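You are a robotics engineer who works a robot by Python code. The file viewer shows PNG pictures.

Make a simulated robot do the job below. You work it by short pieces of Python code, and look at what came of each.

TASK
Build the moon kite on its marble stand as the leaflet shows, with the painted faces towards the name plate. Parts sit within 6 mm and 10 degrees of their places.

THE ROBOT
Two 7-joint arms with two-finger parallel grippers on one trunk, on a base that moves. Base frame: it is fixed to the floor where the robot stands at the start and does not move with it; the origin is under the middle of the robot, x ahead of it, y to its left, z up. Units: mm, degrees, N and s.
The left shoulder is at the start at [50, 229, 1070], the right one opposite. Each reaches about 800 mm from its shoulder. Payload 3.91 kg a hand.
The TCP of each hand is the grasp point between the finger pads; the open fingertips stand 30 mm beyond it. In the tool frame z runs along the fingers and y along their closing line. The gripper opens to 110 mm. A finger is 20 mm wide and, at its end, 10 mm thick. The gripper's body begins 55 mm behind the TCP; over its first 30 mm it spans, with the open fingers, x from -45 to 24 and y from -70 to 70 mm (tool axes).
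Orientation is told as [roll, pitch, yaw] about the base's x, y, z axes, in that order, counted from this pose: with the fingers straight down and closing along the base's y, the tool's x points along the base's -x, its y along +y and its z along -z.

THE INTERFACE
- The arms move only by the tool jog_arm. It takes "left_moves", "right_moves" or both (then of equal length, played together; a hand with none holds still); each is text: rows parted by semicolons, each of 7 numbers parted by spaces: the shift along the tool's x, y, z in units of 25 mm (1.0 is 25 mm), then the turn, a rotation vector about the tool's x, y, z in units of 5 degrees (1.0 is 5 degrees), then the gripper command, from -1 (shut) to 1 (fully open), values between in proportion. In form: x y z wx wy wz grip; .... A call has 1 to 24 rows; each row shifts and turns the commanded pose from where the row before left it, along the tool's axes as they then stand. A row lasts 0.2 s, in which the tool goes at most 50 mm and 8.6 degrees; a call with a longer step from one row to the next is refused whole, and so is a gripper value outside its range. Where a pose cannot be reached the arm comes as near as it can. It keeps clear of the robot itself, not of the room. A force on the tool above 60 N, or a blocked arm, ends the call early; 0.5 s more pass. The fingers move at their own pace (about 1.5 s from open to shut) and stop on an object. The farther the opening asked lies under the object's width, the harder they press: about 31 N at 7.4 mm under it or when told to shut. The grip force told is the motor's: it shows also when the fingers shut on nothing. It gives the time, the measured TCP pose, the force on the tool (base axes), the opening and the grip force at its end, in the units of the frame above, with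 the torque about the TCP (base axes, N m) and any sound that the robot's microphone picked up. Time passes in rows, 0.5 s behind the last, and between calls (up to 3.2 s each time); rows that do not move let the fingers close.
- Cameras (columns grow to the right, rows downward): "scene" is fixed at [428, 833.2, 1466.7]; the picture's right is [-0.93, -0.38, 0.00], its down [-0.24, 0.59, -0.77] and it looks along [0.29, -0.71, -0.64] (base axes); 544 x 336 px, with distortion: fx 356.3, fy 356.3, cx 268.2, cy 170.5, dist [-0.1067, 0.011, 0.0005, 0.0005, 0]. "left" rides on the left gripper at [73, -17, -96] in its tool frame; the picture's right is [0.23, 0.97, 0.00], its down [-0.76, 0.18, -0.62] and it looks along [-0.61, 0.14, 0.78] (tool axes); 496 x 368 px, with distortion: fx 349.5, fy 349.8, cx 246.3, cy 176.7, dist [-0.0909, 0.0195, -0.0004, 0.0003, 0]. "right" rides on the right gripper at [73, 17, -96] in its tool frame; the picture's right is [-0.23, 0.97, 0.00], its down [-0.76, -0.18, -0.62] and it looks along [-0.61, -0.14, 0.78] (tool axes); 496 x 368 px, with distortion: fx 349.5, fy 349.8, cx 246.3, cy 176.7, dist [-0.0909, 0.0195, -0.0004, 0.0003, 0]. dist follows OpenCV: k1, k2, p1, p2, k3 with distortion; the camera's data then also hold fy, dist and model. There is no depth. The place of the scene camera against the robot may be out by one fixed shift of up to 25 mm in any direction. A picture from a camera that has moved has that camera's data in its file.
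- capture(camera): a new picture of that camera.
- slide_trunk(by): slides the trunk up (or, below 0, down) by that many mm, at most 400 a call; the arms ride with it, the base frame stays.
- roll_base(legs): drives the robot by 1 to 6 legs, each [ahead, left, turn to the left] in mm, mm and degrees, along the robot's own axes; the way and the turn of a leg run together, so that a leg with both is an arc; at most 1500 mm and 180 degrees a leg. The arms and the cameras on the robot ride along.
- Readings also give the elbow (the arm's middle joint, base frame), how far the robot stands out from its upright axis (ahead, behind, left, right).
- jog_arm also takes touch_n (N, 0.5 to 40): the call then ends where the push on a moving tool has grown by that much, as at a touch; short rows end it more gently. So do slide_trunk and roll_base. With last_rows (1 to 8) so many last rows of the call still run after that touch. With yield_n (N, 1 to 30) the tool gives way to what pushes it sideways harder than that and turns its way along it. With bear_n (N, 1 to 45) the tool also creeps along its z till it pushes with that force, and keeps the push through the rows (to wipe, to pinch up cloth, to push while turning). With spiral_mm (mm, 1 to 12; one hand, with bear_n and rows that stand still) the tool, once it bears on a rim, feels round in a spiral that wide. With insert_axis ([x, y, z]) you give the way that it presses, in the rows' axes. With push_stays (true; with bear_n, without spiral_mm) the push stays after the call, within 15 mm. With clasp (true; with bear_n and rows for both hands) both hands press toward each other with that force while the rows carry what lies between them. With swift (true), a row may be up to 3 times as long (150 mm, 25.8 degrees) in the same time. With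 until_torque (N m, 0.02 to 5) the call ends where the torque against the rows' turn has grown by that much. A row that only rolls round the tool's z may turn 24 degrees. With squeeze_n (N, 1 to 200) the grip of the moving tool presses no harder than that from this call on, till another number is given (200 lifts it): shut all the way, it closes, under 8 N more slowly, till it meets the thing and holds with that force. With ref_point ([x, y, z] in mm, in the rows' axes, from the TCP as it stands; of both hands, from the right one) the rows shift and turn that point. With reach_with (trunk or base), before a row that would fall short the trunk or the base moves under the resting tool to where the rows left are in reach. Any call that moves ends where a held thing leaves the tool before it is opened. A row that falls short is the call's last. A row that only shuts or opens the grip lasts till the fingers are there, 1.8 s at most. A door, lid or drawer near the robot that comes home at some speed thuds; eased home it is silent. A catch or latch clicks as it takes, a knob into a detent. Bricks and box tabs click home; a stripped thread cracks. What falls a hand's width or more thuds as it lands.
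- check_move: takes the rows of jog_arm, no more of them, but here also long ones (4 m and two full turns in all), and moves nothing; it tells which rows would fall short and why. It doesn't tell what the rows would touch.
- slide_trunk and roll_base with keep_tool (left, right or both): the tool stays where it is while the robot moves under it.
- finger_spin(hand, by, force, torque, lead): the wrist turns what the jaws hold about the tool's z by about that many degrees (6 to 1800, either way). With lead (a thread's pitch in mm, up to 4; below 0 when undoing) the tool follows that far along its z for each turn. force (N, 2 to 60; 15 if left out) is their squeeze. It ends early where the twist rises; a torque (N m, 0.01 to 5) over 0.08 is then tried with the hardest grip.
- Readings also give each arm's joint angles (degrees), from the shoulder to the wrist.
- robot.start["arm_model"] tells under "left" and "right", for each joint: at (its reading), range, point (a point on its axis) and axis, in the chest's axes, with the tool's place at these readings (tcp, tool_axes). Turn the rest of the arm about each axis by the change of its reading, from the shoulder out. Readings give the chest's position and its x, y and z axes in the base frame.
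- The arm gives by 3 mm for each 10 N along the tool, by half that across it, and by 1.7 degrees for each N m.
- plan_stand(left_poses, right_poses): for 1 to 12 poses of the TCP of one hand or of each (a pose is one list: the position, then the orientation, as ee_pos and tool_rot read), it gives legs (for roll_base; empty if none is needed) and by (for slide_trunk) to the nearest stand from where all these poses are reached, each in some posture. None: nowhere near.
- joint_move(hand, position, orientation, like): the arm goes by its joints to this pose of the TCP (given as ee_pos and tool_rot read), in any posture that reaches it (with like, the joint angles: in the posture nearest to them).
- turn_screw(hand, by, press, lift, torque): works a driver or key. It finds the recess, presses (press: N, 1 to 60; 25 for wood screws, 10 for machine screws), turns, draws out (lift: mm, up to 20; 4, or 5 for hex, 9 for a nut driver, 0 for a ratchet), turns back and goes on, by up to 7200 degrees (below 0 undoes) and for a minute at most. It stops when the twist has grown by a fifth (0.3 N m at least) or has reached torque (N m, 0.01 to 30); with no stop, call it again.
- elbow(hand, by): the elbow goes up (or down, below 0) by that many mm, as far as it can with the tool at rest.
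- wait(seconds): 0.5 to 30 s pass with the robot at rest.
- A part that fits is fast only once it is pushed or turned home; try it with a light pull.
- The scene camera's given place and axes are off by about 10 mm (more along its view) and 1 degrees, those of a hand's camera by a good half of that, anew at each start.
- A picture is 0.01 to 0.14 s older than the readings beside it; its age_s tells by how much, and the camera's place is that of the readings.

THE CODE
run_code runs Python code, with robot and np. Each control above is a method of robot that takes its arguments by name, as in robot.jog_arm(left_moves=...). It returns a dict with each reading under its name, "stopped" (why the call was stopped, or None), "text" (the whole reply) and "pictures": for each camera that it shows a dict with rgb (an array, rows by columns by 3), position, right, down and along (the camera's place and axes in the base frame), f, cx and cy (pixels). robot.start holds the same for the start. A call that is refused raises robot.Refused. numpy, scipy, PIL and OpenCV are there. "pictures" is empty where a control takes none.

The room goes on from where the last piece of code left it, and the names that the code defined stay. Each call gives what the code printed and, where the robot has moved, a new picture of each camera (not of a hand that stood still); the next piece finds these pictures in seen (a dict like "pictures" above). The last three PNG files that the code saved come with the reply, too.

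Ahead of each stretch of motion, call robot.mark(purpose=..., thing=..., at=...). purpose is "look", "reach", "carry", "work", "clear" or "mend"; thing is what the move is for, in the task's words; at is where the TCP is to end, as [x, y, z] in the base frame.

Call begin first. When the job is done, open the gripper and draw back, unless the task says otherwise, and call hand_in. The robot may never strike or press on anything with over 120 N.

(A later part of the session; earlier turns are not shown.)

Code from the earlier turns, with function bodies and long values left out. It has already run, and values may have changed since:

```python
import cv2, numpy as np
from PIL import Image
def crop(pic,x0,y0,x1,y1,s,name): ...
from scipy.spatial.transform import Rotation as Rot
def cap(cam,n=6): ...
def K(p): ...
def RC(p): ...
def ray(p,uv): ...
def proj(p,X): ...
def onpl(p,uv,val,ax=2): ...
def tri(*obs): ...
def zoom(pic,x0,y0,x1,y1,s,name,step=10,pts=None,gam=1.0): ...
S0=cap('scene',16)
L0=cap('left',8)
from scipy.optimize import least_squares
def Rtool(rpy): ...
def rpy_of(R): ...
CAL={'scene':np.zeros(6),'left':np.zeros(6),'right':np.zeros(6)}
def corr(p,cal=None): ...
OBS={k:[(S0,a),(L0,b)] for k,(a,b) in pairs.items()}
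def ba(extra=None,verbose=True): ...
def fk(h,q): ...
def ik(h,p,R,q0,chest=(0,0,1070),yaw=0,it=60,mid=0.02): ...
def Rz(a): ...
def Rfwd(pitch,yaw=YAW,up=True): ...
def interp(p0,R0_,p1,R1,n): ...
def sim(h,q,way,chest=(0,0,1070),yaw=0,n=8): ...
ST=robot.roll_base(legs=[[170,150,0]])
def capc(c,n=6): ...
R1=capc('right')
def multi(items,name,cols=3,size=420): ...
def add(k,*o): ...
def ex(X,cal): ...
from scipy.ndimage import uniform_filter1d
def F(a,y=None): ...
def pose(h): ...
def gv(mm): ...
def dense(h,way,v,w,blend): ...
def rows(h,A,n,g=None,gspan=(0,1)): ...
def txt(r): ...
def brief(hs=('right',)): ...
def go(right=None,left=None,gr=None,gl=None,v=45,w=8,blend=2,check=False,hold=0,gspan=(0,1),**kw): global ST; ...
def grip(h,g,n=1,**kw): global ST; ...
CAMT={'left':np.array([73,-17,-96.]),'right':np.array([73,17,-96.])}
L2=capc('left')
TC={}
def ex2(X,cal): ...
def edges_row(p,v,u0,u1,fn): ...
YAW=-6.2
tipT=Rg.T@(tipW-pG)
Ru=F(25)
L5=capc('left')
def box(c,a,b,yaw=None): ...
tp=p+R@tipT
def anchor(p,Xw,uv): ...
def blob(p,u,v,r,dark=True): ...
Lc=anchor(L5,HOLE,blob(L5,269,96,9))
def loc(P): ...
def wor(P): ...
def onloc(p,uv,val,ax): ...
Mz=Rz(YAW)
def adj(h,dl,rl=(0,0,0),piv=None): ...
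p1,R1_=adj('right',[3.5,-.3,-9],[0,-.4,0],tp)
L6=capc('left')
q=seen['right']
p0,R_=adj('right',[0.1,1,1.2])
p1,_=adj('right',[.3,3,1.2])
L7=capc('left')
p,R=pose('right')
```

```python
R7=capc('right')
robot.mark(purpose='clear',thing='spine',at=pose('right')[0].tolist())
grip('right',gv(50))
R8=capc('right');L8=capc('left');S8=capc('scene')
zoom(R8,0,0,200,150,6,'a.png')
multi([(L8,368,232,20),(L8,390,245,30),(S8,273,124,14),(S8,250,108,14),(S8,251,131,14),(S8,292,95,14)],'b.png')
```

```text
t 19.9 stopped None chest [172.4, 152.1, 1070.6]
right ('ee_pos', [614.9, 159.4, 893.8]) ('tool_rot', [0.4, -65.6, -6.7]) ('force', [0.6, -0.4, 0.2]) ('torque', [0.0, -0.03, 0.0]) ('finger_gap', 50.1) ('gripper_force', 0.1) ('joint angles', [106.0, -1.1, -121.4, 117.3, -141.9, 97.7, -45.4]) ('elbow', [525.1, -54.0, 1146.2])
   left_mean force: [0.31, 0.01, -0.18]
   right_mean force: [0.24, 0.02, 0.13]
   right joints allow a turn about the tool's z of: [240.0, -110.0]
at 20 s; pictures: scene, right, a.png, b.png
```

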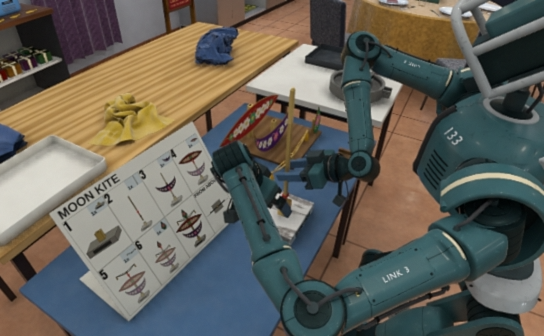

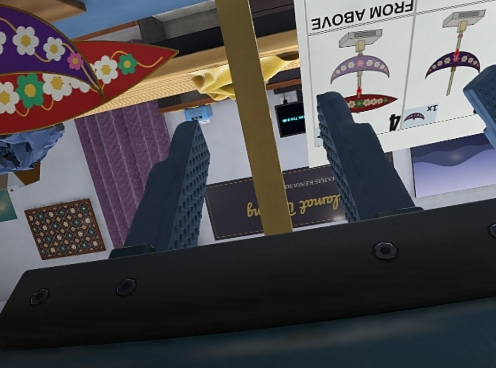

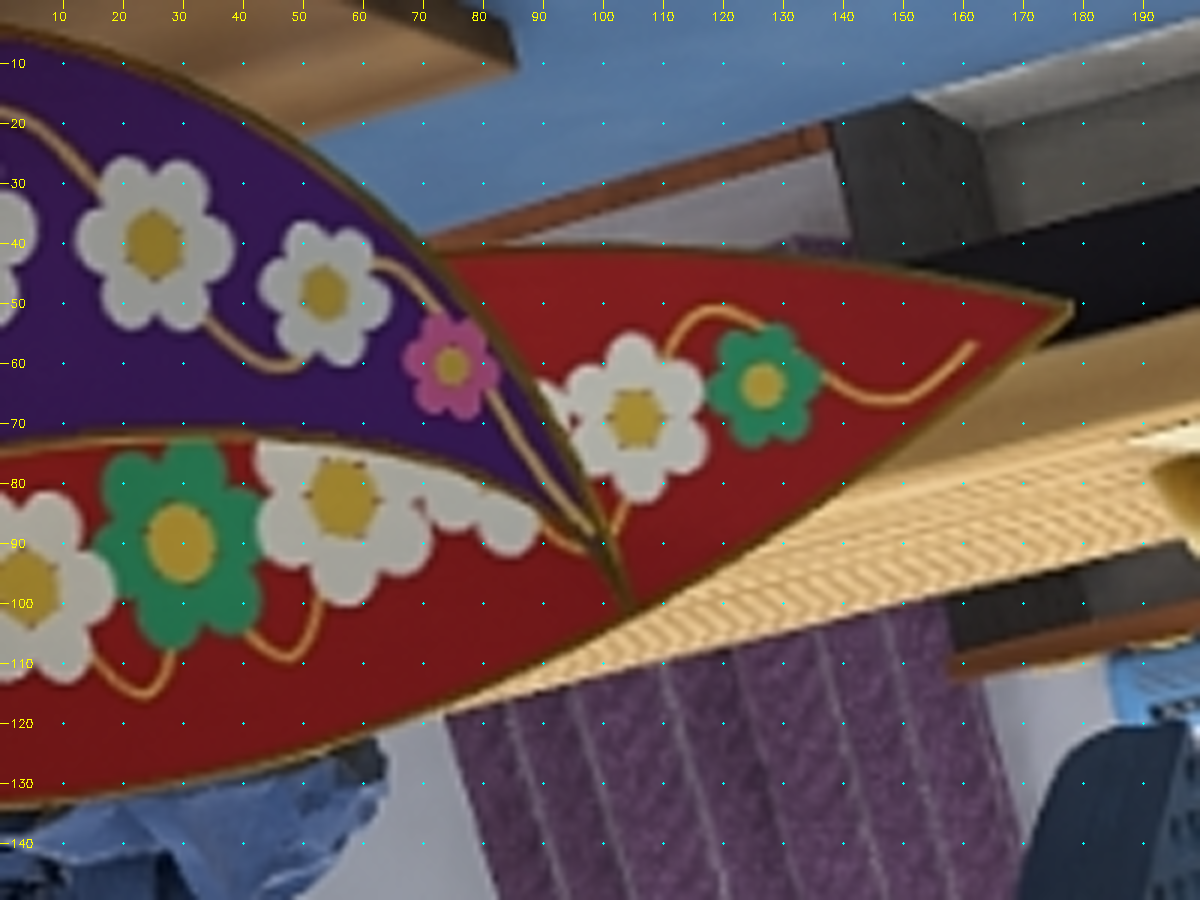

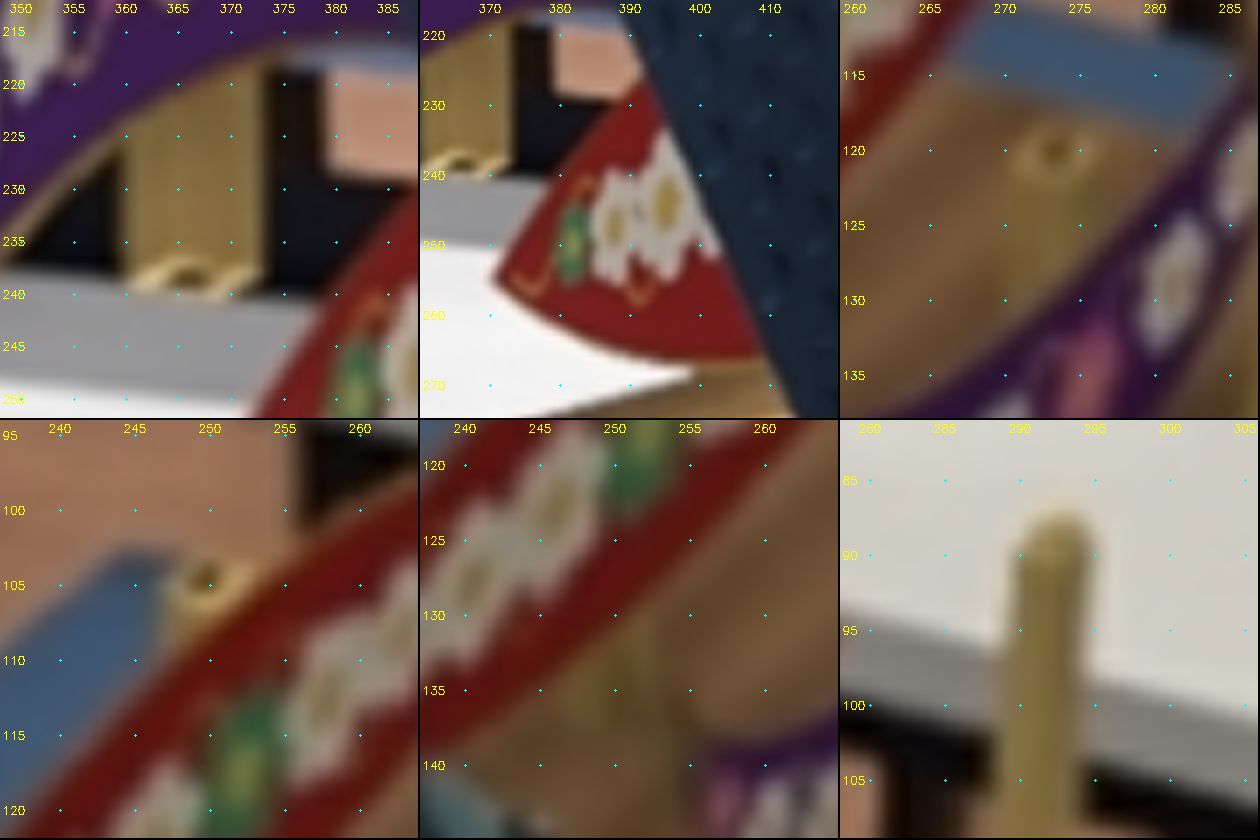

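```python
add('fl2',(R8,(25.2,40.3)),(L0,(96,235.3)),(S0,(264,143.7)));add('fl3',(R8,(53.6,48.4)),(L0,(111,247)))
add('w0',(R8,(29.6,89.8)),(S0,(252.1,117.5)));add('w1',(R8,(56.6,82.3)),(S0,(246,122.8)));add('wL',(R8,(178.8,50.4)),(S0,(218.8,146.3)));add('w4',(R8,(126.6,63.6)),(S0,(230.6,136.6)),(L2,(469.7,211.8)))
add('wR',(L2,(370,255)),(S0,(278.2,94.8)));add('w-4',(L2,(382.3,249.8)),(S0,(270.5,101.8)));add('board_bl',(R8,(86,11)),(L2,(463,171)),(S0,(231.5,147)))
from scipy.sparse import lil_matrix
def fproj(Rm,o,p,Xs):
    Xc=(Xs-o)@Rm;x=Xc[:,0]/Xc[:,2];y=Xc[:,1]/Xc[:,2];k1,k2,p1,p2,_=p['dist'];r2=x*x+y*y;k=1+k1*r2+k2*r2*r2
    return np.c_[p['f']*(x*k+2*p1*x*y+p2*(r2+2*x*x))+p['cx'],p['fy']*(y*k+p1*(r2+2*y*y)+2*p2*x*y)+p['cy']]
def corr(p,cal=None,off=None):
    c=(cal or CAL)[p['cam']]+(p.get('off',0) if off is None else off); R=RC(p); q=dict(p)
    q['position']=np.array(p['position'])+R@c[:3]; R2=R@Rot.from_rotvec(np.radians(c[3:])).as_matrix()
    q['right'],q['down'],q['along']=R2.T; return q
for h,sg in (('left',-1),('right',1)):
    TC[h]['position']=np.array([72.6,17*sg,-95.8]);TC[h]['right']=np.array([-.2271*sg,.9739,0]);TC[h]['down']=np.array([-.7618,-.1777*sg,-.6229]);TC[h]['along']=np.array([-.6067,-.1414*sg,.7823])
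def ba(extra=None,show=None):
    names=list(OBS); X0=[tri(*[(corr(p),uv) for p,uv in OBS[k]])[0] for k in names];cams=['scene','left','right']
    pics={}
    for i,k in enumerate(names):
        for p,uv in OBS[k]: e=pics.setdefault(id(p),[p,[],[]]);e[1].append(i);e[2].append(uv)
    pics=list(pics.values());n=len(names)
    def un(x): return {c:x[6*i:6*i+6] for i,c in enumerate(cams)},x[18:18+3*n].reshape(-1,3),x[18+3*n:].reshape(-1,6)
    def f(x):
        cal,Xs,of=un(x); r=[cal['scene']/[14,14,16,.7,.7,.7],cal['left']/[4,4,5,.5,.5,.5],cal['right']/[4,4,5,.5,.5,.5],(of/[.5,.5,.5,.06,.06,.06]).ravel()]
        for (p,ii,uv),o in zip(pics,of):
            q=corr(p,cal,o);r.append(((fproj(np.array([q['right'],q['down'],q['along']]).T,q['position'],p,Xs[ii])-uv)/.4).ravel())
        if extra: r.append(extra(dict(zip(names,Xs)),cal))
        return np.concatenate(r)
    s=least_squares(f,np.concatenate([CAL[c] for c in cams]+X0+[p.get('off',np.zeros(6)) for p,_,_ in pics]),loss='soft_l1',f_scale=2,max_nfev=25)
    cal,Xs,of=un(s.x);CAL.update(cal)
    for (p,_,_),o in zip(pics,of): p['off']=o
    X=dict(zip(names,Xs));print(CAL)
    for k in show or names: print(k,X[k],[np.round(proj(corr(p),X[k])[0]-uv,1).tolist() for p,uv in OBS[k]])
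    return X
X=ba(ex2,['hole','crtop','crtipR','fl0','fl1','fl2','fl3','w0','w1','w4','wL','wR','w-4','board_bl','board_fl','board_fr','bowsl','bowtip','bowtipR','fintip'])
HOLE=X['hole'].copy()
for k in ['crtop','crtipR','fl0','fl1','fl2','fl3','w0','w1','w4','wL','wR','w-4','bowsl','bowtip','bowtipR','fintip']: print(k,loc(X[k]))
Rc=corr(R8);xc=loc(X['fl0'])[0]
print('cres edge',[onloc(Rc,u,xc,0) for u in [(0,76),(40,72.5),(105,102)]],[onloc(corr(L2),u,xc,0) for u in [(360,224),(358,225.7)]])
print('wing edge',[onloc(Rc,u,loc(X['w0'])[0],0) for u in [(0,134.5),(25,131.7),(40,128.5),(60,123)]], onloc(corr(S0),(249.6,104.6),loc(X['w0'])[0]+11,0))
print('rod top',onloc(corr(S8),(292.7,88.8),345,2),onloc(corr(S8),(292.7,88.8),0,1))
```

```text
{'scene': array([ 6.4 , 11.33, -8.71,  0.35,  0.85, -0.85]), 'left': array([-3.8 , -3.35,  5.22, -0.06,  0.17,  0.12]), 'right': array([-4.55,  3.27, -6.33,  0.72, -0.44, -0.25])}
hole [629.19 157.31 773.77] [[0.3, -0.2], [0.0, 0.1], [-0.2, 0.1], [-0.1, -0.3]]
crtop [ 794.4  -176.49  808.56] [[0.1, 0.0], [0.1, 0.1]]
crtipR [ 767.9  -321.33  844.13] [[-0.2, -0.1], [-0.3, -0.1]]
fl0 [ 783.32 -171.42  747.5 ] [[0.3, -0.1], [0.0, 0.1], [0.0, -0.1]]
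fl1 [ 788.35 -125.24  752.3 ] [[0.5, 0.4], [0.0, -0.4], [0.0, 0.3], [0.2, 0.2]]
fl2 [794.29 -88.03 763.12] [[-0.1, 0.0], [0.1, 0.1], [-0.3, 0.0]]
fl3 [797.97 -60.21 778.38] [[-0.1, -0.0], [0.0, 0.1]]
w0 [ 880.84 -183.08  793.64] [[-0.1, 0.1], [-0.2, 0.2]]
w1 [ 885.51 -141.16  793.84] [[-0.0, 0.1], [-0.1, 0.1]]
w4 [896.   -40.66 794.53] [[0.0, -0.0], [-0.1, -0.1], [-0.1, 0.0]]
wL [904.39  27.07 795.01] [[-0.0, 0.1], [-0.1, 0.2]]
wR [ 856.17 -390.58  794.32] [[0.1, 0.0], [0.2, 0.1]]
w-4 [ 863.12 -321.8   794.74] [[-0.0, -0.0], [-0.0, -0.0]]
board_bl [924.64 -96.17 709.54] [[0.1, -0.1], [-0.1, -0.0], [-0.1, -0.6]]
board_fl [679.4  -69.   708.83] [[-0.5, 0.3], [-1.0, 0.5], [0.2, -0.5], [-0.0, -0.4]]
board_fr [ 650.11 -331.53  708.79] [[0.3, -0.4], [-0.1, -0.1], [0.3, -0.0], [0.0, 0.6]]
bowsl [ 700.98 -101.49  735.26] [[0.0, 0.3], [0.5, 0.3], [-0.1, -0.1]]
bowtip [716.45  37.31 758.67] [[-0.2, 0.2], [0.2, -0.2], [-0.4, -0.1], [0.1, 0.0], [0.1, -0.1]]
bowtipR [ 685.18 -240.51  758.56] [[0.0, -0.0], [0.3, 0.4], [0.2, 0.2]]
fintip [ 668.5  -310.56  826.95] [[0.0, 0.0], [0.1, 0.0]]
crtop [ 200.3  -314.01   34.79]
crtipR [ 189.6  -460.86   70.36]
fl0 [ 188.73 -310.17  -26.27]
fl1 [ 188.75 -263.71  -21.47]
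fl2 [ 190.64 -226.08  -10.65]
fl3 [ 191.29 -198.02    4.6 ]
w0 [ 286.95 -311.22   19.87]
w1 [ 287.06 -269.04   20.07]
w4 [ 286.63 -168.     20.75]
wL [287.66 -99.76  21.24]
wR [ 284.83 -520.18   20.55]
w-4 [ 284.31 -451.04   20.97]
bowsl [  99.33 -249.54  -38.51]
bowtip [  99.71 -109.87  -15.1 ]
bowtipR [  98.63 -389.45  -15.21]
fintip [  89.61 -460.89   53.18]
cres edge [array([ 188.73, -265.24,   15.48]), array([ 188.73, -218.52,   23.54]), array([ 188.73, -158.1 ,   67.28])] [array([ 188.73, -314.36,   11.25]), array([ 188.73, -324.32,   11.76])]
wing edge [array([ 286.95, -378.67,   66.1 ]), array([ 286.95, -337.78,   70.91]), array([ 286.95, -313.37,   71.73]), array([ 286.95, -281.3 ,   71.18])] [ 297.95 -314.41   69.31]
rod top [ -5.39  10.66 345.  ] [ -0.8    0.   339.34]
at 20 s; pictures: none, as the robot has not moved
```

```python
# spine lean from the right camera, held and free
def rodline(p,vs,fn,xl,guess,w=26):
    out=[]
    for v in vs:
        u=int(guess(v));a,b=edges_row(p,v,u-w,u+w,fn);q=corr(p);A=onloc(q,(a,v),xl,0);B=onloc(q,(b,v),xl,0);out.append((v,round(a,1),round(b,1),A[1].round(2),B[1].round(2),A[2].round(1)))
    return out
multi([(R7,240,35,35),(R8,240,35,35),(R8,270,195,40)],'a.png')
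sat=lambda r:(r[:,1]-r[:,2])/(r.sum(1)+10)
for o in rodline(R8,(35,45,120,140,170,200,225),sat,-4,lambda v:233+v*.195): print(*o)
Lc=anchor(L5,HOLE,blob(L5,269,96,9))
for v in (140,160,180,200,235,255):
    u=int(267-(v-110)*.09);a,b=edges_row(L8,v,u-13,u+13,lambda r:r[:,0]-r[:,2]);print(v,onloc(Lc,((a+b)/2,v),0,1))
print('tcp',loc(pose('right')[0]),loc(R8['position']-pose('right')[1]@TC['right']['position']),R8['off'])
Rk=F(35);gC=wor([199.5,-310.5,24]);tC=gC-Rk[:,2]*12;preC=tC-Rk[:,2]*55
RL=F(15,-102);pL=wor([25,378,205])-RL@CAMT['left'];print(loc(pL),loc(pL+RL@[0,65,30]),loc(pL+RL@[0,-65,30]))
def vcam(h,p,R):
    q=dict(TC[h]);q['position']=p+R@TC[h]['position']
    for k in ('right','down','along'): q[k]=R@TC[h][k]
    return corr(q)
print(proj(vcam('left',pL,RL),[wor([0,0,z]) for z in (200,342,450)]))
sim('left',ST['left_joint angles'],[(pL,RL)],ST['chest position'])
way=[(wor([-62,0,138]),F(25),25),(wor([-30,-130,130]),F(29)),(wor([100,-300,90]),Rk),(preC,Rk,30)]
go(right=way,left=[(pL,RL)],check=True)
```

```text
35 220.8 256.1 -4.48 8.33 69.1
45 219.7 255.7 -5.65 7.46 72.5
120 280.5 278.7 11.11 10.42 104.5
140 244.7 274.5 -3.97 7.4 109.3
170 251.1 280.6 -4.0 7.46 121.5
200 256.2 286.3 -4.56 7.4 134.1
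225 261.7 291.1 -4.51 7.4 145.1
140 [ 0.18  0.   42.49]
160 [ 0.03  0.   60.21]
180 [ 0.03  0.   77.07]
200 [-5.74  0.   93.9 ]
235 [  0.06   0.   119.78]
255 [  0.13   0.   134.19]
tcp [-14.43   0.53 120.03] [-14.03   1.77 119.62] [-0.33  0.08 -0.21 -0.   -0.04 -0.01]
[ 30.63 265.23 250.67] [ 92.37 229.83 242.9 ] [-36.96 242.97 242.9 ]
[[240.66  22.37]
 [213.86 154.48]
 [198.19 234.11]]
left [ 688.  418. 1024.] q [  65.   44.  -36.   60.  134. -105.  -74.] err 0.0 0.0 elb [439. 588. 987.] wr [ 726.  597. 1074.]
14 rows
every row is in reach
at 20 s; pictures: scene, a.png
```

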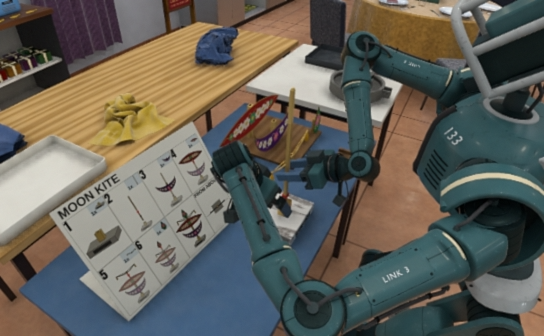

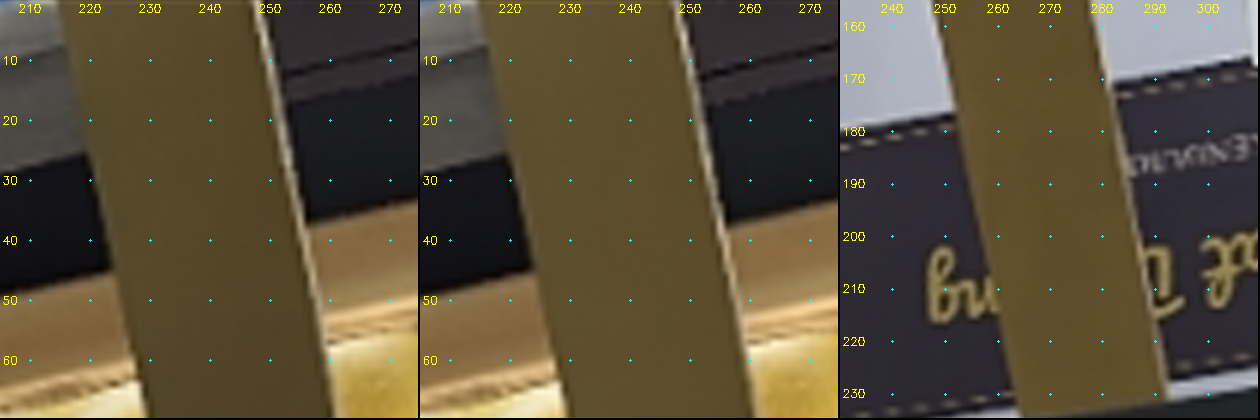

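```python
robot.mark(purpose='reach',thing='purple crescent',at=tC.tolist())
go(right=way,left=[(pL,RL)],gr=gv(46),hold=2)
L9=capc('left');R9=capc('right');S9=capc('scene')
def best(h,pic):
    p,R=pose(h);Rm=RC(pic)@RC(TC[h]).T;R2=Rot.from_matrix([R,Rm]).mean().as_matrix()
    return (p+pic['position']-Rm@TC[h]['position'])/2,R2
def report(h,pic,Rn):
    p,R=best(h,pic);print('tcp loc',loc(p),'rot err',np.degrees(Rot.from_matrix(Mz.T@R@Rn.T@Mz).as_rotvec()))
report('right',R9,Rk);print(loc(preC))
zoom(R9,100,0,400,260,4,'a.png',20,proj(corr(R9),box(wor([199.5,-310.5,35]),8,10)+[X['w0'],X['fl0']]))
multi([(L9,214,150,25,proj(corr(L9),box(wor([0,0,342]),4,6)))],'b.png',1,600)
```

```text
t 23.5 stopped None chest [171.6, 152.5, 1071.4]
right ('ee_pos', [740.3, -167.9, 833.6]) ('tool_rot', [0.0, -54.7, -5.7]) ('force', [0.7, 0.5, 0.7]) ('torque', [-0.04, -0.02, -0.02]) ('finger_gap', 45.8) ('gripper_force', 0.0) ('joint angles', [94.5, 60.7, -119.7, 107.8, -160.3, 47.0, -87.0]) ('elbow', [390.7, -338.5, 1076.0])
left ('ee_pos', [687.6, 417.4, 1025.1]) ('tool_rot', [1.0, -75.1, -102.9]) ('force', [0.7, -0.5, 0.2]) ('torque', [-0.01, 0.01, 0.0]) ('finger_gap', 110.0) ('gripper_force', 0.1) ('joint angles', [68.6, 46.6, -45.7, 59.5, 139.8, -102.3, -77.1]) ('elbow', [436.8, 597.7, 1003.9])
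   left_mean force: [-0.09, -0.37, 0.03]
   right_mean force: [-0.26, -0.02, -0.04]
   left joints allow a turn about the tool's z of: [100.0, -260.0]
   right joints allow a turn about the tool's z of: [320.0, -100.0]
tcp loc [ 145.5  -310.51   59.9 ] rot err [-0.03  0.34  0.44]
[ 144.62 -310.5    62.43]
at 24 s; pictures: scene, right, left, a.png, b.png
```

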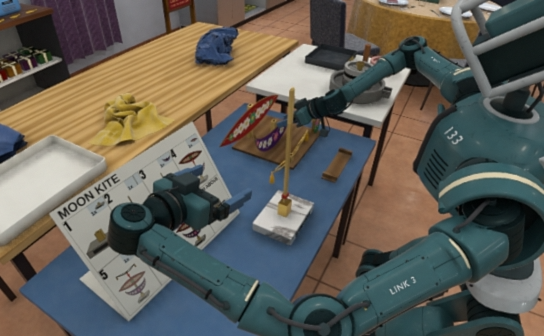

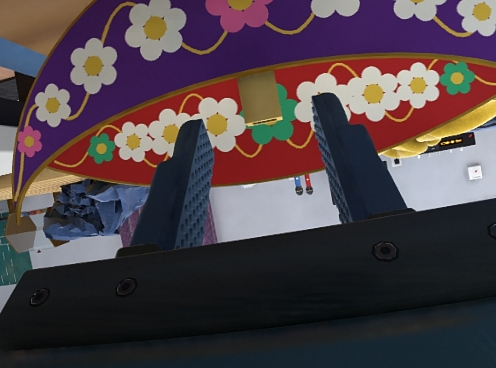

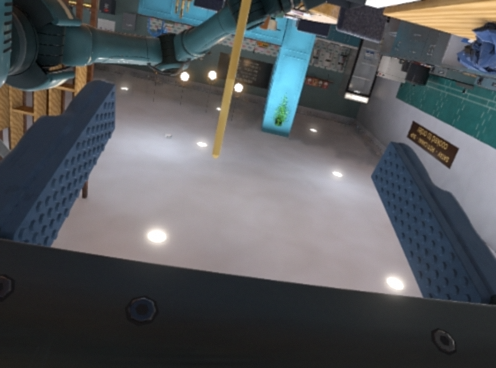

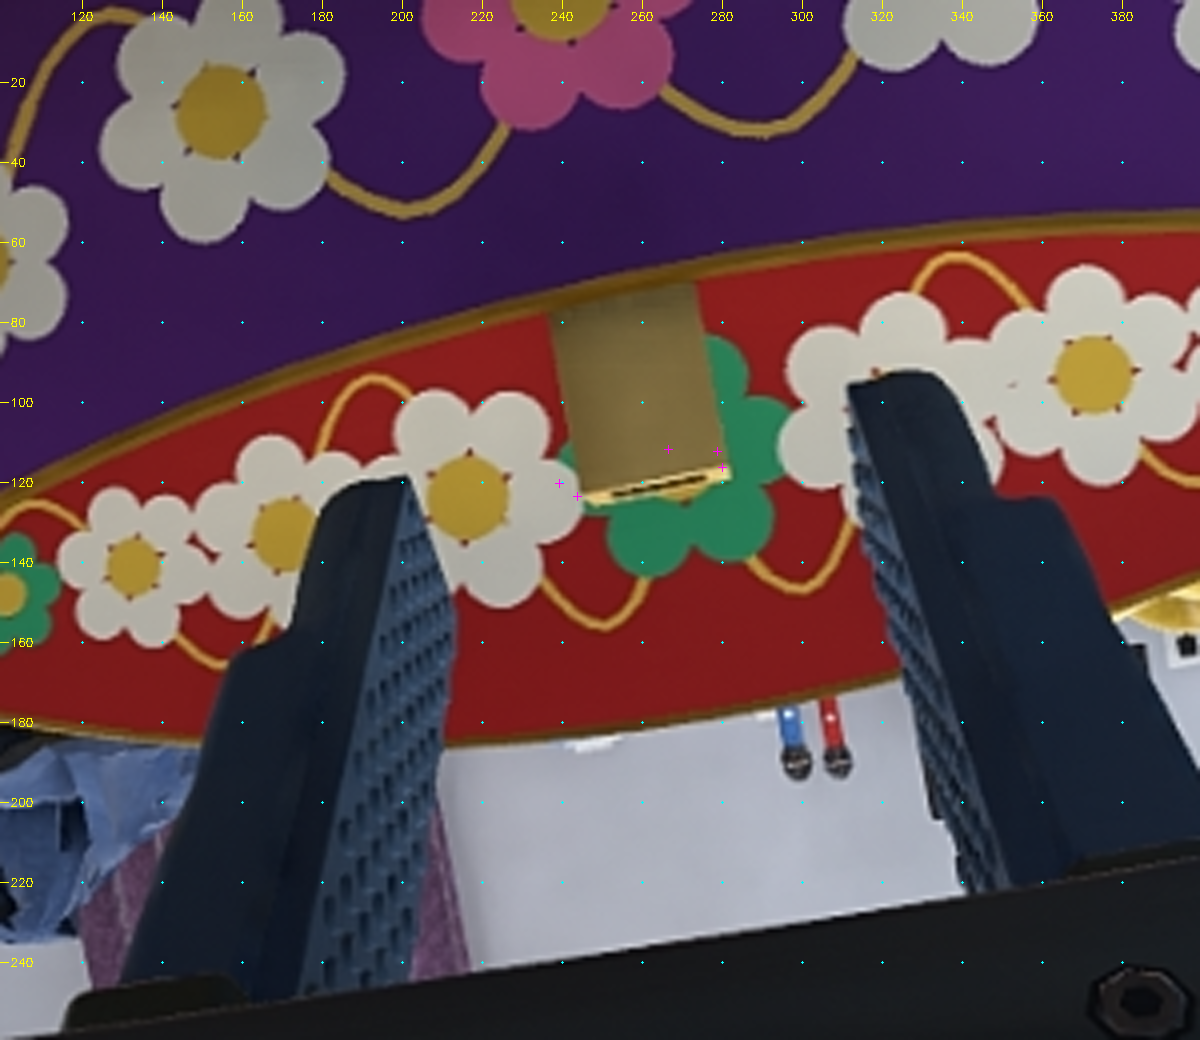

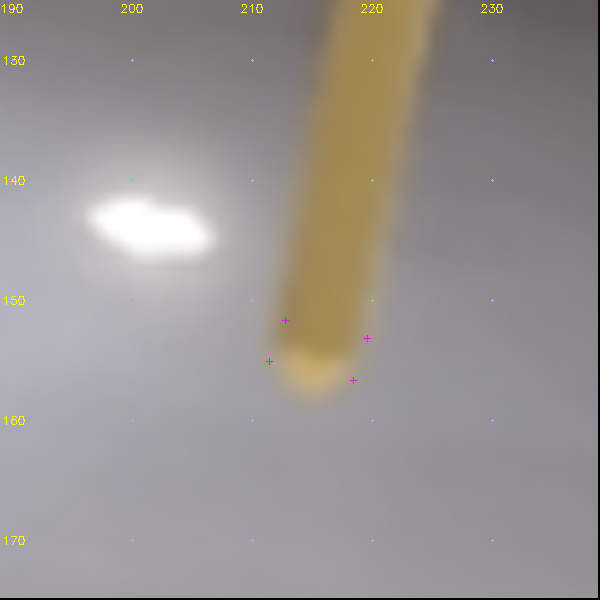

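```python
def yel(p,u,v,r):
    u=int(round(u));v=int(round(v));a=p['rgb'][v-r:v+r+1,u-r:u+r+1].astype(float);m=((np.minimum(a[...,0],a[...,1])-a[...,2])>45)&(a[...,0]>a[...,1])
    n,lab=cv2.connectedComponents(m.astype(np.uint8));m=lab==lab[r,r];yy,xx=np.nonzero(m);return (xx.mean()+u-r,yy.mean()+v-r)
add('w4',(R9,yel(R9,457,77,9)));add('w-4',(R9,yel(R9,101,148,9)))
add('w3',(R9,yel(R9,419,85,11)),(R8,(105.5,69.3)));add('w-1',(R9,yel(R9,216.5,124,14)),(S0,(257.8,112.6)));add('w-3',(R9,yel(R9,133,141,11)),(L2,(388.4,247.4)))
add('f-1',(R9,yel(R9,155,27,14)),(L2,(351.9,211.7)),(R1,(196.5,236)),(S0,(281,129)));add('f-2',(R9,yel(R9,93,66,13)),(L2,(345.3,222.8)),(R1,(168.7,244)));add('f-3',(R9,yel(R9,52,105,11)),(L2,(340.7,234)))
add('crtop',(R9,(264,120.9)))
X=ba(ex2,['hole','crtop','fl0','fl1','f-1','f-2','f-3','w0','w4','w-4','w3','w-1','w-3'])
for k in ['hole','crtop','fl0','fl1','fl2','fl3','f-1','f-2','f-3','w0','w1','w-1','w3','w-3','w4','w-4','wL','wR','bowsl','fintip']: print(k,loc(X[k]))
Rc=corr(R9);xs=loc(X['crtop'])[0]-7.5
print(onloc(Rc,(244.3,123.3),xs,0),onloc(Rc,(281.3,115.7),xs,0),onloc(Rc,(255,73.5),xs,0),onloc(Rc,(275,177),loc(X['w0'])[0],0))
```

```text
{'scene': array([ 7.58, 11.78, -8.72,  0.39,  0.77, -0.87]), 'left': array([-4.  , -3.41,  5.04, -0.13,  0.24,  0.11]), 'right': array([-5.  ,  3.07, -6.88,  0.62, -0.29, -0.31])}
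hole [629.29 157.63 774.33] [[0.3, -0.2], [0.0, 0.1], [-0.2, 0.1], [-0.1, -0.3]]
crtop [ 793.72 -171.75  810.3 ] [[0.0, -0.0], [0.0, 0.4], [-0.0, 0.1]]
fl0 [ 783.69 -170.52  748.5 ] [[0.3, -0.1], [0.0, 0.1], [0.0, -0.1]]
fl1 [ 788.64 -124.46  753.19] [[0.5, 0.4], [0.1, -0.3], [-0.0, 0.2], [0.2, 0.2]]
f-1 [ 778.6  -216.28  753.17] [[-0.0, -0.1], [0.1, 0.4], [0.1, 0.1], [0.0, -0.1]]
f-2 [ 774.32 -253.43  764.36] [[-0.1, -0.0], [0.2, 0.2], [0.3, -0.1]]
f-3 [ 770.51 -280.64  779.89] [[-0.0, -0.0], [0.0, 0.0]]
w0 [ 881.13 -182.57  794.55] [[-0.0, 0.1], [-0.2, 0.2]]
w4 [896.91 -40.95 794.99] [[-0.2, -0.0], [-0.2, -0.2], [0.1, 0.1], [0.1, -0.0]]
w-4 [ 864.1  -322.36  795.25] [[-0.0, -0.1], [0.0, -0.1], [0.0, 0.0]]
w3 [893.78 -69.86 795.08] [[0.0, 0.0], [-0.0, -0.0]]
w-1 [ 875.53 -223.07  795.23] [[-0.0, 0.0], [-0.0, 0.1]]
w-3 [ 867.69 -293.63  795.33] [[-0.0, 0.1], [0.0, -0.2]]
hole [0.07 0.32 0.56]
crtop [ 199.11 -309.37   36.53]
fl0 [ 189.   -309.23  -25.27]
fl1 [ 188.95 -262.9   -20.58]
fl2 [ 190.52 -225.57   -9.93]
fl3 [ 191.1  -197.54    5.27]
f-1 [ 188.89 -355.27  -20.6 ]
f-2 [ 188.64 -392.67   -9.41]
f-3 [ 187.79 -420.13    6.12]
w0 [ 287.18 -310.69   20.78]
w1 [ 287.33 -268.6    20.89]
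w-1 [ 285.99 -351.55   21.46]
w3 [ 287.59 -197.27   21.31]
w-3 [ 285.81 -422.55   21.56]
w4 [ 287.57 -168.19   21.22]
w-4 [ 285.34 -451.5    21.48]
wL [287.92 -99.43  21.71]
wR [ 285.19 -518.78   21.71]
bowsl [  99.6  -248.85  -37.65]
fintip [  90.1  -459.77   54.18]
[ 191.61 -318.83   36.65] [ 191.61 -300.01   36.5 ] [ 191.61 -309.08   13.3 ] [ 287.18 -314.01   70.21]
at 24 s; pictures: none, as the robot has not moved
```

```python
def fix(h,pic):
    p,R=best(h,pic);ST[h+'_ee_pos']=p.tolist();ST[h+'_tool_rot']=rpy_of(R).tolist()
fix('right',R9)
gC=wor([199,-309.4,25.5]);tC=gC-Rk[:,2]*12
go(right=[(tC,Rk)],v=18,hold=1)
R10=capc('right');report('right',R10,Rk);print(loc(tC))
zoom(R10,160,40,380,240,5,'a.png',20,proj(corr(R10),box(wor([199,-309.4,36.5]),7.5,9.5)))
```

```text
t 25.0 stopped None chest [171.6, 152.5, 1071.4]
right ('ee_pos', [782.9, -171.4, 807.2]) ('tool_rot', [0.4, -55.1, -6.7]) ('force', [-0.2, 0.1, 0.5]) ('torque', [-0.01, -0.02, 0.0]) ('finger_gap', 45.8) ('gripper_force', 0.0) ('joint angles', [89.6, 53.8, -118.2, 95.3, -161.4, 41.5, -84.8]) ('elbow', [418.1, -317.3, 1058.3])
   right joints allow a turn about the tool's z of: [310.0, -100.0]
tcp loc [ 188.19 -309.34   33.15] rot err [ 0.24 -0.1  -0.21]
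[ 189.17 -309.4    32.38]
at 25 s; pictures: scene, right, a.png
```

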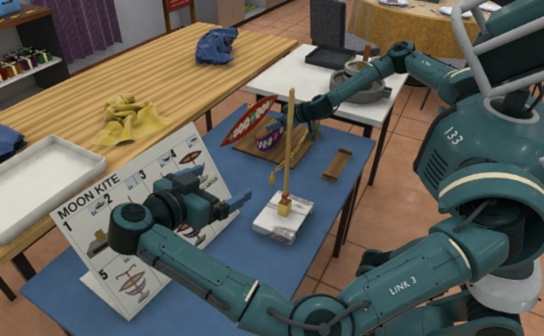

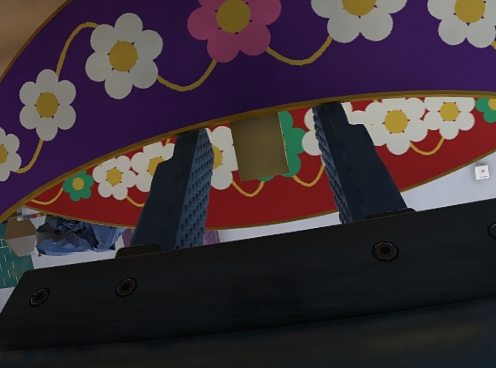

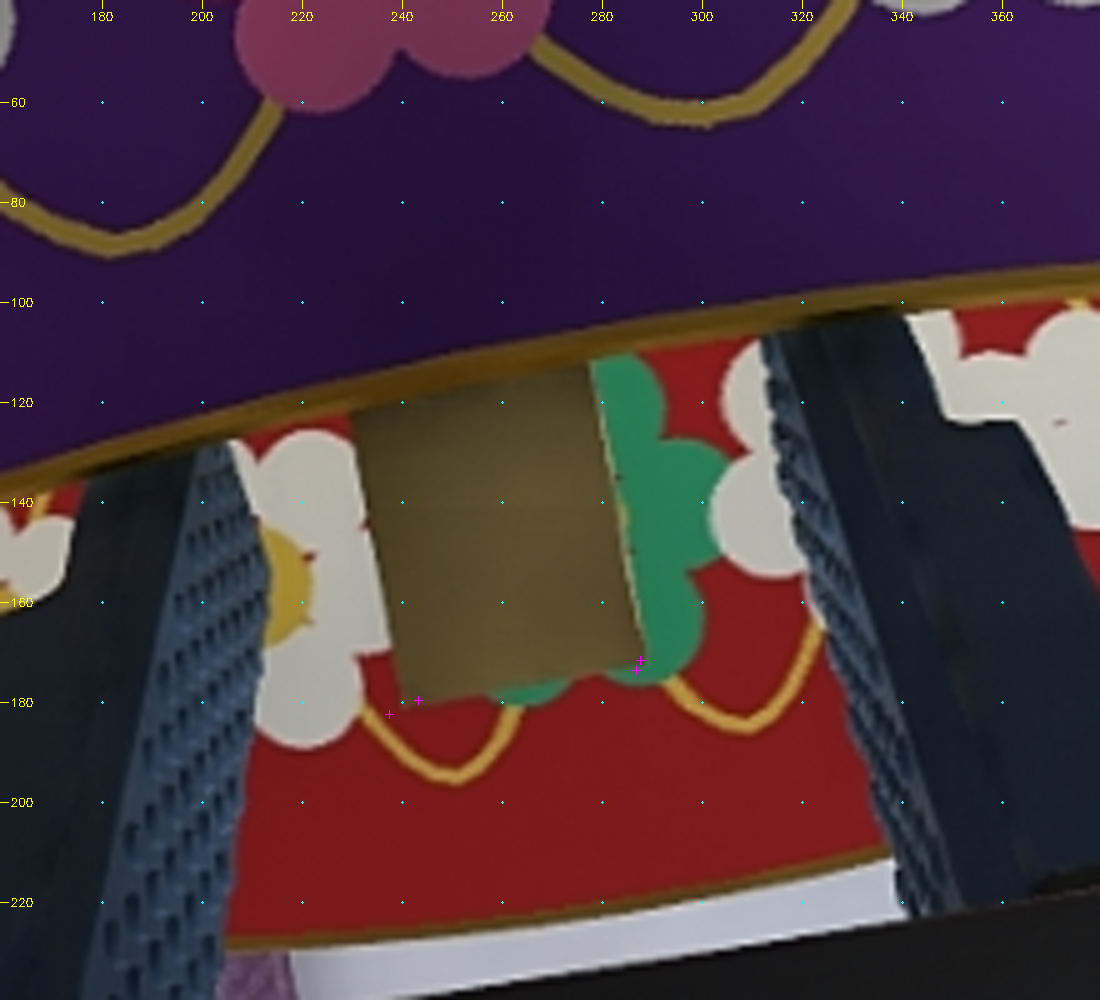

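```python
grip('right',-1)
R11=capc('right');report('right',R11,Rk);fix('right',R11)
pG,RG=pose('right');botT=RG.T@(wor([199,-309.4,-63.5])-pG);print(botT);botT[1]=0
robot.mark(purpose='carry',thing='purple crescent onto the spine',at=(wor([0,0,28])-Rk@botT).tolist())
go(right=[(pG+[0,0,30],RG,12),(pG+[0,0,105],RG,22)])
R12=capc('right');S12=capc('scene')
multi([(R11,260,120,120),(R12,260,120,120),(S12,275,120,55)],'a.png',3,450)
```

```text
t 26.0 stopped None chest [171.6, 152.5, 1071.4]
right ('ee_pos', [782.9, -171.4, 807.3]) ('tool_rot', [0.4, -55.1, -6.6]) ('force', [-0.5, 0.5, -0.7]) ('torque', [0.0, 0.02, -0.01]) ('finger_gap', 18.4) ('gripper_force', 30.2) ('joint angles', [89.6, 53.8, -118.2, 95.4, -161.4, 41.6, -84.8]) ('elbow', [418.1, -317.3, 1058.3])
   left_mean force: [-0.08, -0.1, -0.08]
   right_mean force: [-0.14, 0.04, -0.05]
   right joints allow a turn about the tool's z of: [310.0, -100.0]
tcp loc [ 188.24 -309.35   33.22] rot err [ 0.23 -0.11 -0.16]
[73.18 -0.41 64.15]
t 28.0 stopped None chest [172.0, 151.2, 1069.1]
right ('ee_pos', [783.6, -170.5, 914.3]) ('tool_rot', [0.4, -55.0, -6.8]) ('force', [-0.1, 0.7, -0.9]) ('torque', [-0.04, -0.03, -0.02]) ('finger_gap', 18.4) ('gripper_force', 30.6) ('joint angles', [106.6, 57.1, -120.1, 101.9, -142.1, 45.9, -99.5]) ('elbow', [400.0, -327.3, 1112.1])
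   right joints allow a turn about the tool's z of: [330.0, -90.0]
at 28 s; pictures: scene, right, a.png
```

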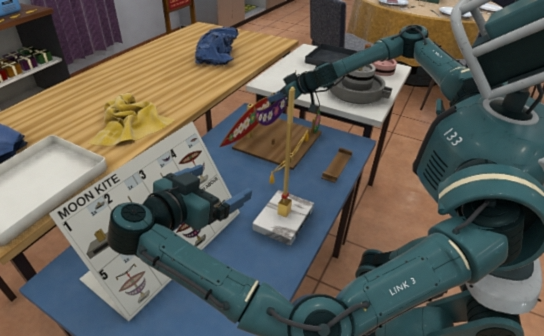

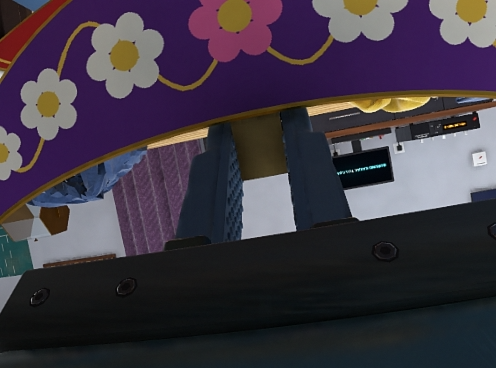

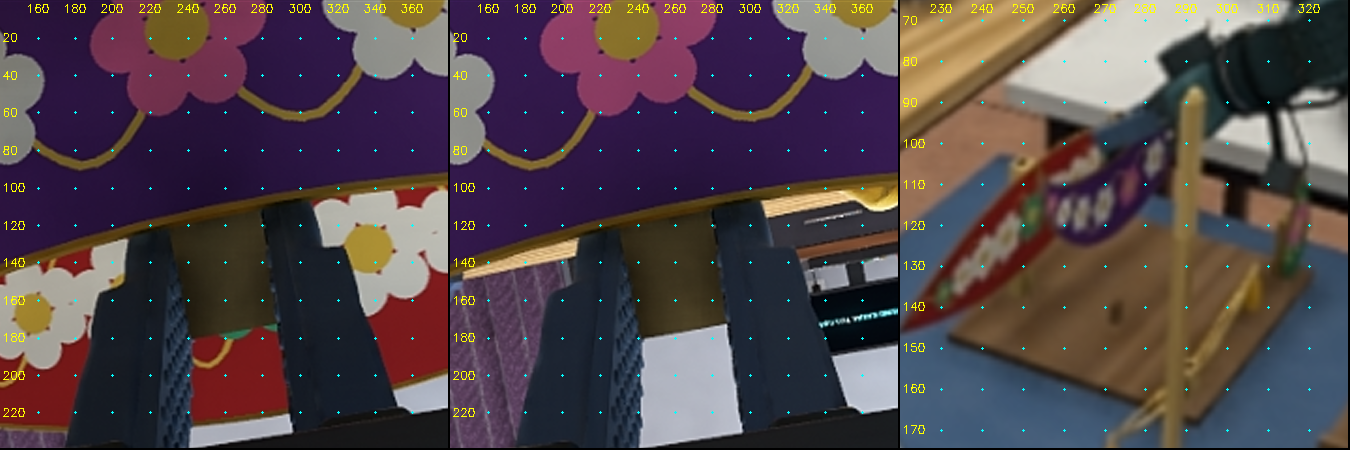

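```python
fix('right',R12)
def at(b,R=None): R=Rk if R is None else R; return wor(b)-R@botT
way=[(at([120,-170,350]),Rk),(at([40,-50,378]),Rk),(at([0,.5,370]),Rk,25),(at([0,.5,353]),Rk,10)]
go(right=way,hold=2)
R13=capc('right');L13=capc('left');S13=capc('scene');report('right',R13,Rk);fix('right',R13)
p,R=pose('right');b=p+R@botT;print(loc(b))
multi([(L13,212,175,40,proj(corr(L13),box(b,7.5,9.5))),(L13,214,162,16),(S13,292,80,25)],'a.png',3,450)
```

```text
t 32.1 stopped None chest [170.8, 151.5, 1070.6]
right ('ee_pos', [618.5, 160.2, 1220.9]) ('tool_rot', [-0.5, -55.2, -6.1]) ('force', [-0.3, -0.1, -0.2]) ('torque', [0.0, -0.03, -0.03]) ('finger_gap', 18.4) ('gripper_force', 31.0) ('joint angles', [142.3, 11.3, -95.8, 96.3, -93.8, 89.4, -91.2]) ('elbow', [413.5, -116.8, 1315.9])
   left_mean force: [-0.05, 0.0, 0.19]
   right_mean force: [0.07, -0.62, -0.88]
   right joints allow a turn about the tool's z of: [270.0, -80.0]
tcp loc [-11.22   1.27 446.54] rot err [-0.23 -0.21 -0.27]
[ -0.29   0.83 349.84]
at 32 s; pictures: scene, right, a.png
```

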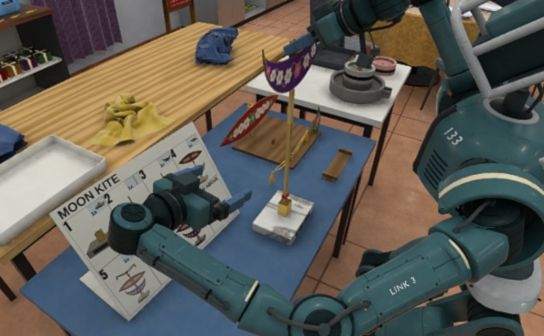

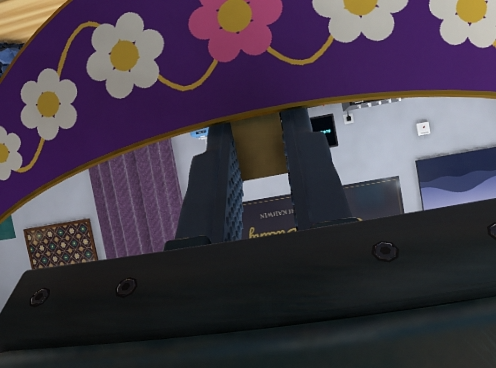

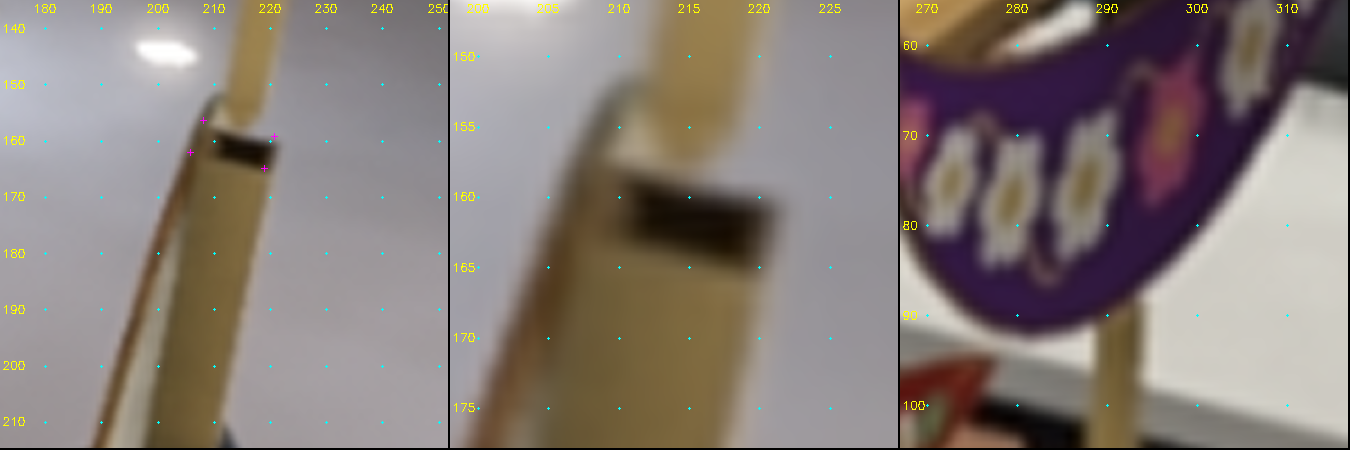

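```python
def strip(pic,z0,z1,name=None,xr=22,s=8,y=0):
    q=corr(pic);xs=np.arange(-xr,xr,1/s);zs=np.arange(z1,z0,-1/s);XX,ZZ=np.meshgrid(xs,zs)
    Pw=np.c_[XX.ravel(),np.full(XX.size,y),ZZ.ravel()]@Mz.T+HOLE;uv=fproj(RC(q),q['position'],q,Pw).reshape(*XX.shape,2).astype(np.float32)
    im=cv2.remap(pic['rgb'],uv[...,0],uv[...,1],cv2.INTER_CUBIC)
    if name:
        o=im.copy()
        for x in range(-20,21,5):
            cv2.putText(o,str(x),(int((x+xr)*s)-6,12),0,.35,(255,255,0))
            for z in range(z0//10*10+10,z1,10): cv2.circle(o,(int((x+xr)*s),int((z1-z)*s)),1,(0,255,255),-1)
        for z in range(z0//10*10+10,z1,10): cv2.putText(o,str(z),(0,int((z1-z)*s)-3),0,.35,(255,255,0))
        Image.fromarray(o).save(name)
    return im,xs,zs
def sedges(pic,zl):
    for z in zl:
        im,xs,_=strip(pic,z-3,z+3);a=im.astype(float).mean(0);g=np.diff(a[:,2]);x=(xs[1:]+xs[:-1])/2
        def pk(g):
            i=np.argmax(uniform_filter1d(g,7));sl=slice(max(0,i-14),i+15);w=np.clip(g[sl],0,None);return (w*x[sl]).sum()/w.sum()
        print(z,'front %.2f rear %.2f'%(pk(-g),pk(g)))
strip(L13,310,440,'a.png');sedges(L13,[300,320,333,362,380,400,415])
```

```text
300 front 4.84 rear 2.79
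320 front -3.97 rear 3.48
333 front -4.06 rear 3.79
362 front -10.89 rear 8.38
380 front -13.47 rear 8.19
400 front -15.62 rear -12.43
415 front -16.99 rear -13.79
at 32 s; pictures: a.png
```

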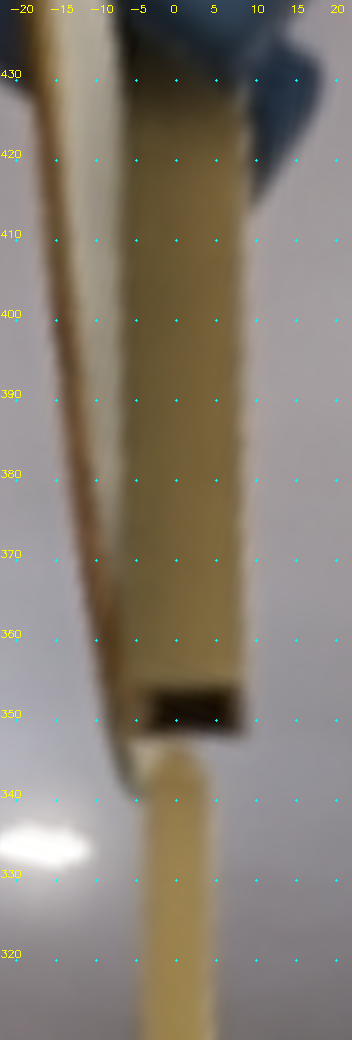

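```python
p1,R_=adj('right',[-.8,-.2,-2])
go(right=[(p1,R_,2),(p1-[0,0,12],R_,2),(p1-[0,0,40],R_,5)],blend=1,touch_n=2.5)
R14=capc('right');L14=capc('left');report('right',R14,Rk);fix('right',R14)
p,R=pose('right');print(loc(p+R@botT));strip(L14,270,400,'a.png');sedges(L14,[280,290,325,333,362])
```

```text
t 35.4 stopped None chest [170.8, 151.4, 1070.6]
right ('ee_pos', [617.2, 158.8, 1180.3]) ('tool_rot', [-0.2, -55.2, -6.1]) ('force', [1.1, 0.2, 0.5]) ('torque', [-0.01, 0.0, -0.01]) ('finger_gap', 18.4) ('gripper_force', 31.5) ('joint angles', [139.9, 11.8, -97.8, 102.8, -96.7, 88.0, -84.7]) ('elbow', [422.6, -122.4, 1305.2])
   right joints allow a turn about the tool's z of: [260.0, -80.0]
tcp loc [-11.87   0.43 405.67] rot err [-0.11 -0.22 -0.13]
[ -0.91   0.22 308.97]
280 front 4.43 rear -4.59
290 front 4.77 rear -8.31
325 front -14.16 rear 6.46
333 front -14.97 rear 6.49
362 front -18.92 rear 6.56
at 35 s; pictures: scene, right, a.png
```

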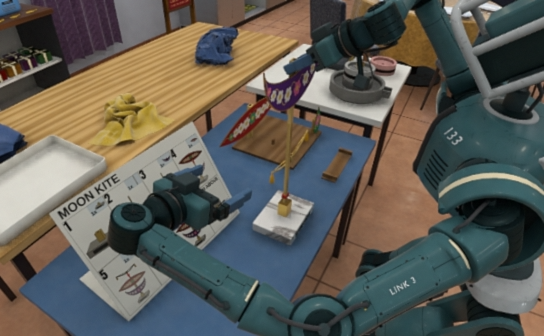

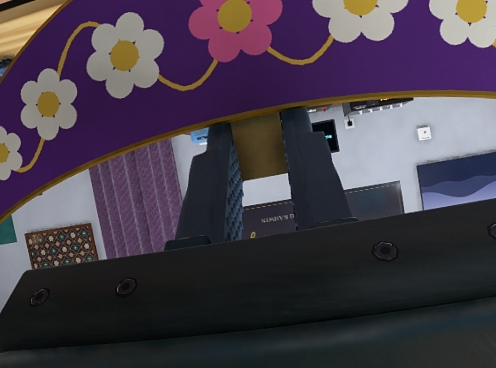

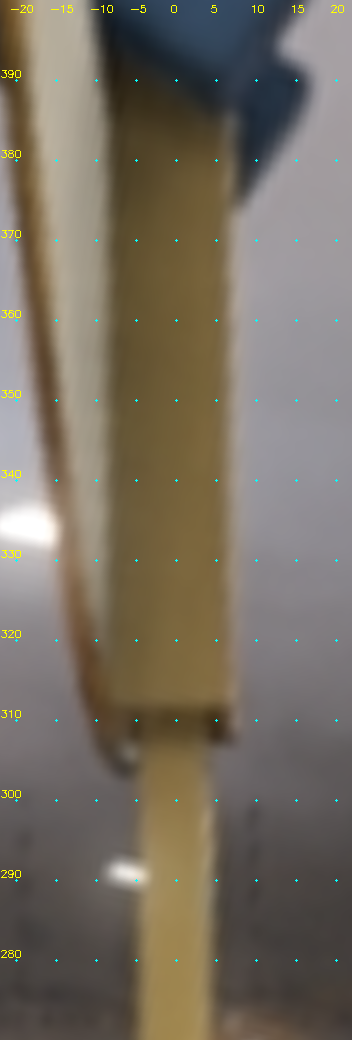

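```python
p1,R_=adj('right',[.7,0,-30]);p2,_=adj('right',[.7,.3,-268]);p3,_=adj('right',[.7,.3,-286])
go(right=[(p1,R_,16),(p2,R_,18),(p3,R_,3)],blend=1,touch_n=5)
R15=capc('right');L15=capc('left');S15=capc('scene');report('right',R15,Rk);fix('right',R15)
p,R=pose('right');print(loc(p+R@botT));sedges(L15,[320,333])
multi([(S15,287,180,60),(L15,220,90,90)],'a.png',2,600)
```

```text
t 48.0 stopped stopped in row 23 (right hand): the force on the tool changed by as much as was asked; the commanded pose now lies on the row's line, as far along as the tool got chest [171.3, 151.8, 1071.6]
right ('ee_pos', [617.3, 161.3, 898.6]) ('tool_rot', [-0.4, -55.2, -6.1]) ('force', [0.1, 0.2, 0.7]) ('torque', [0.01, -0.05, 0.01]) ('finger_gap', 18.4) ('gripper_force', 31.1) ('joint angles', [115.3, -1.2, -122.5, 116.2, -127.8, 83.2, -46.6]) ('elbow', [505.7, -54.0, 1192.7])
   right joints allow a turn about the tool's z of: [260.0, -130.0]
   stopped in row 23 (right hand): the force on the tool changed by as much as was asked; the commanded pose now lies on the row's line, as far along as the tool got
tcp loc [-12.32   2.65 124.33] rot err [-0.2  -0.2  -0.13]
[-1.4   2.29 27.63]
320 front -7.94 rear -0.19
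333 front -7.84 rear -21.42
at 48 s; pictures: scene, right, a.png
```

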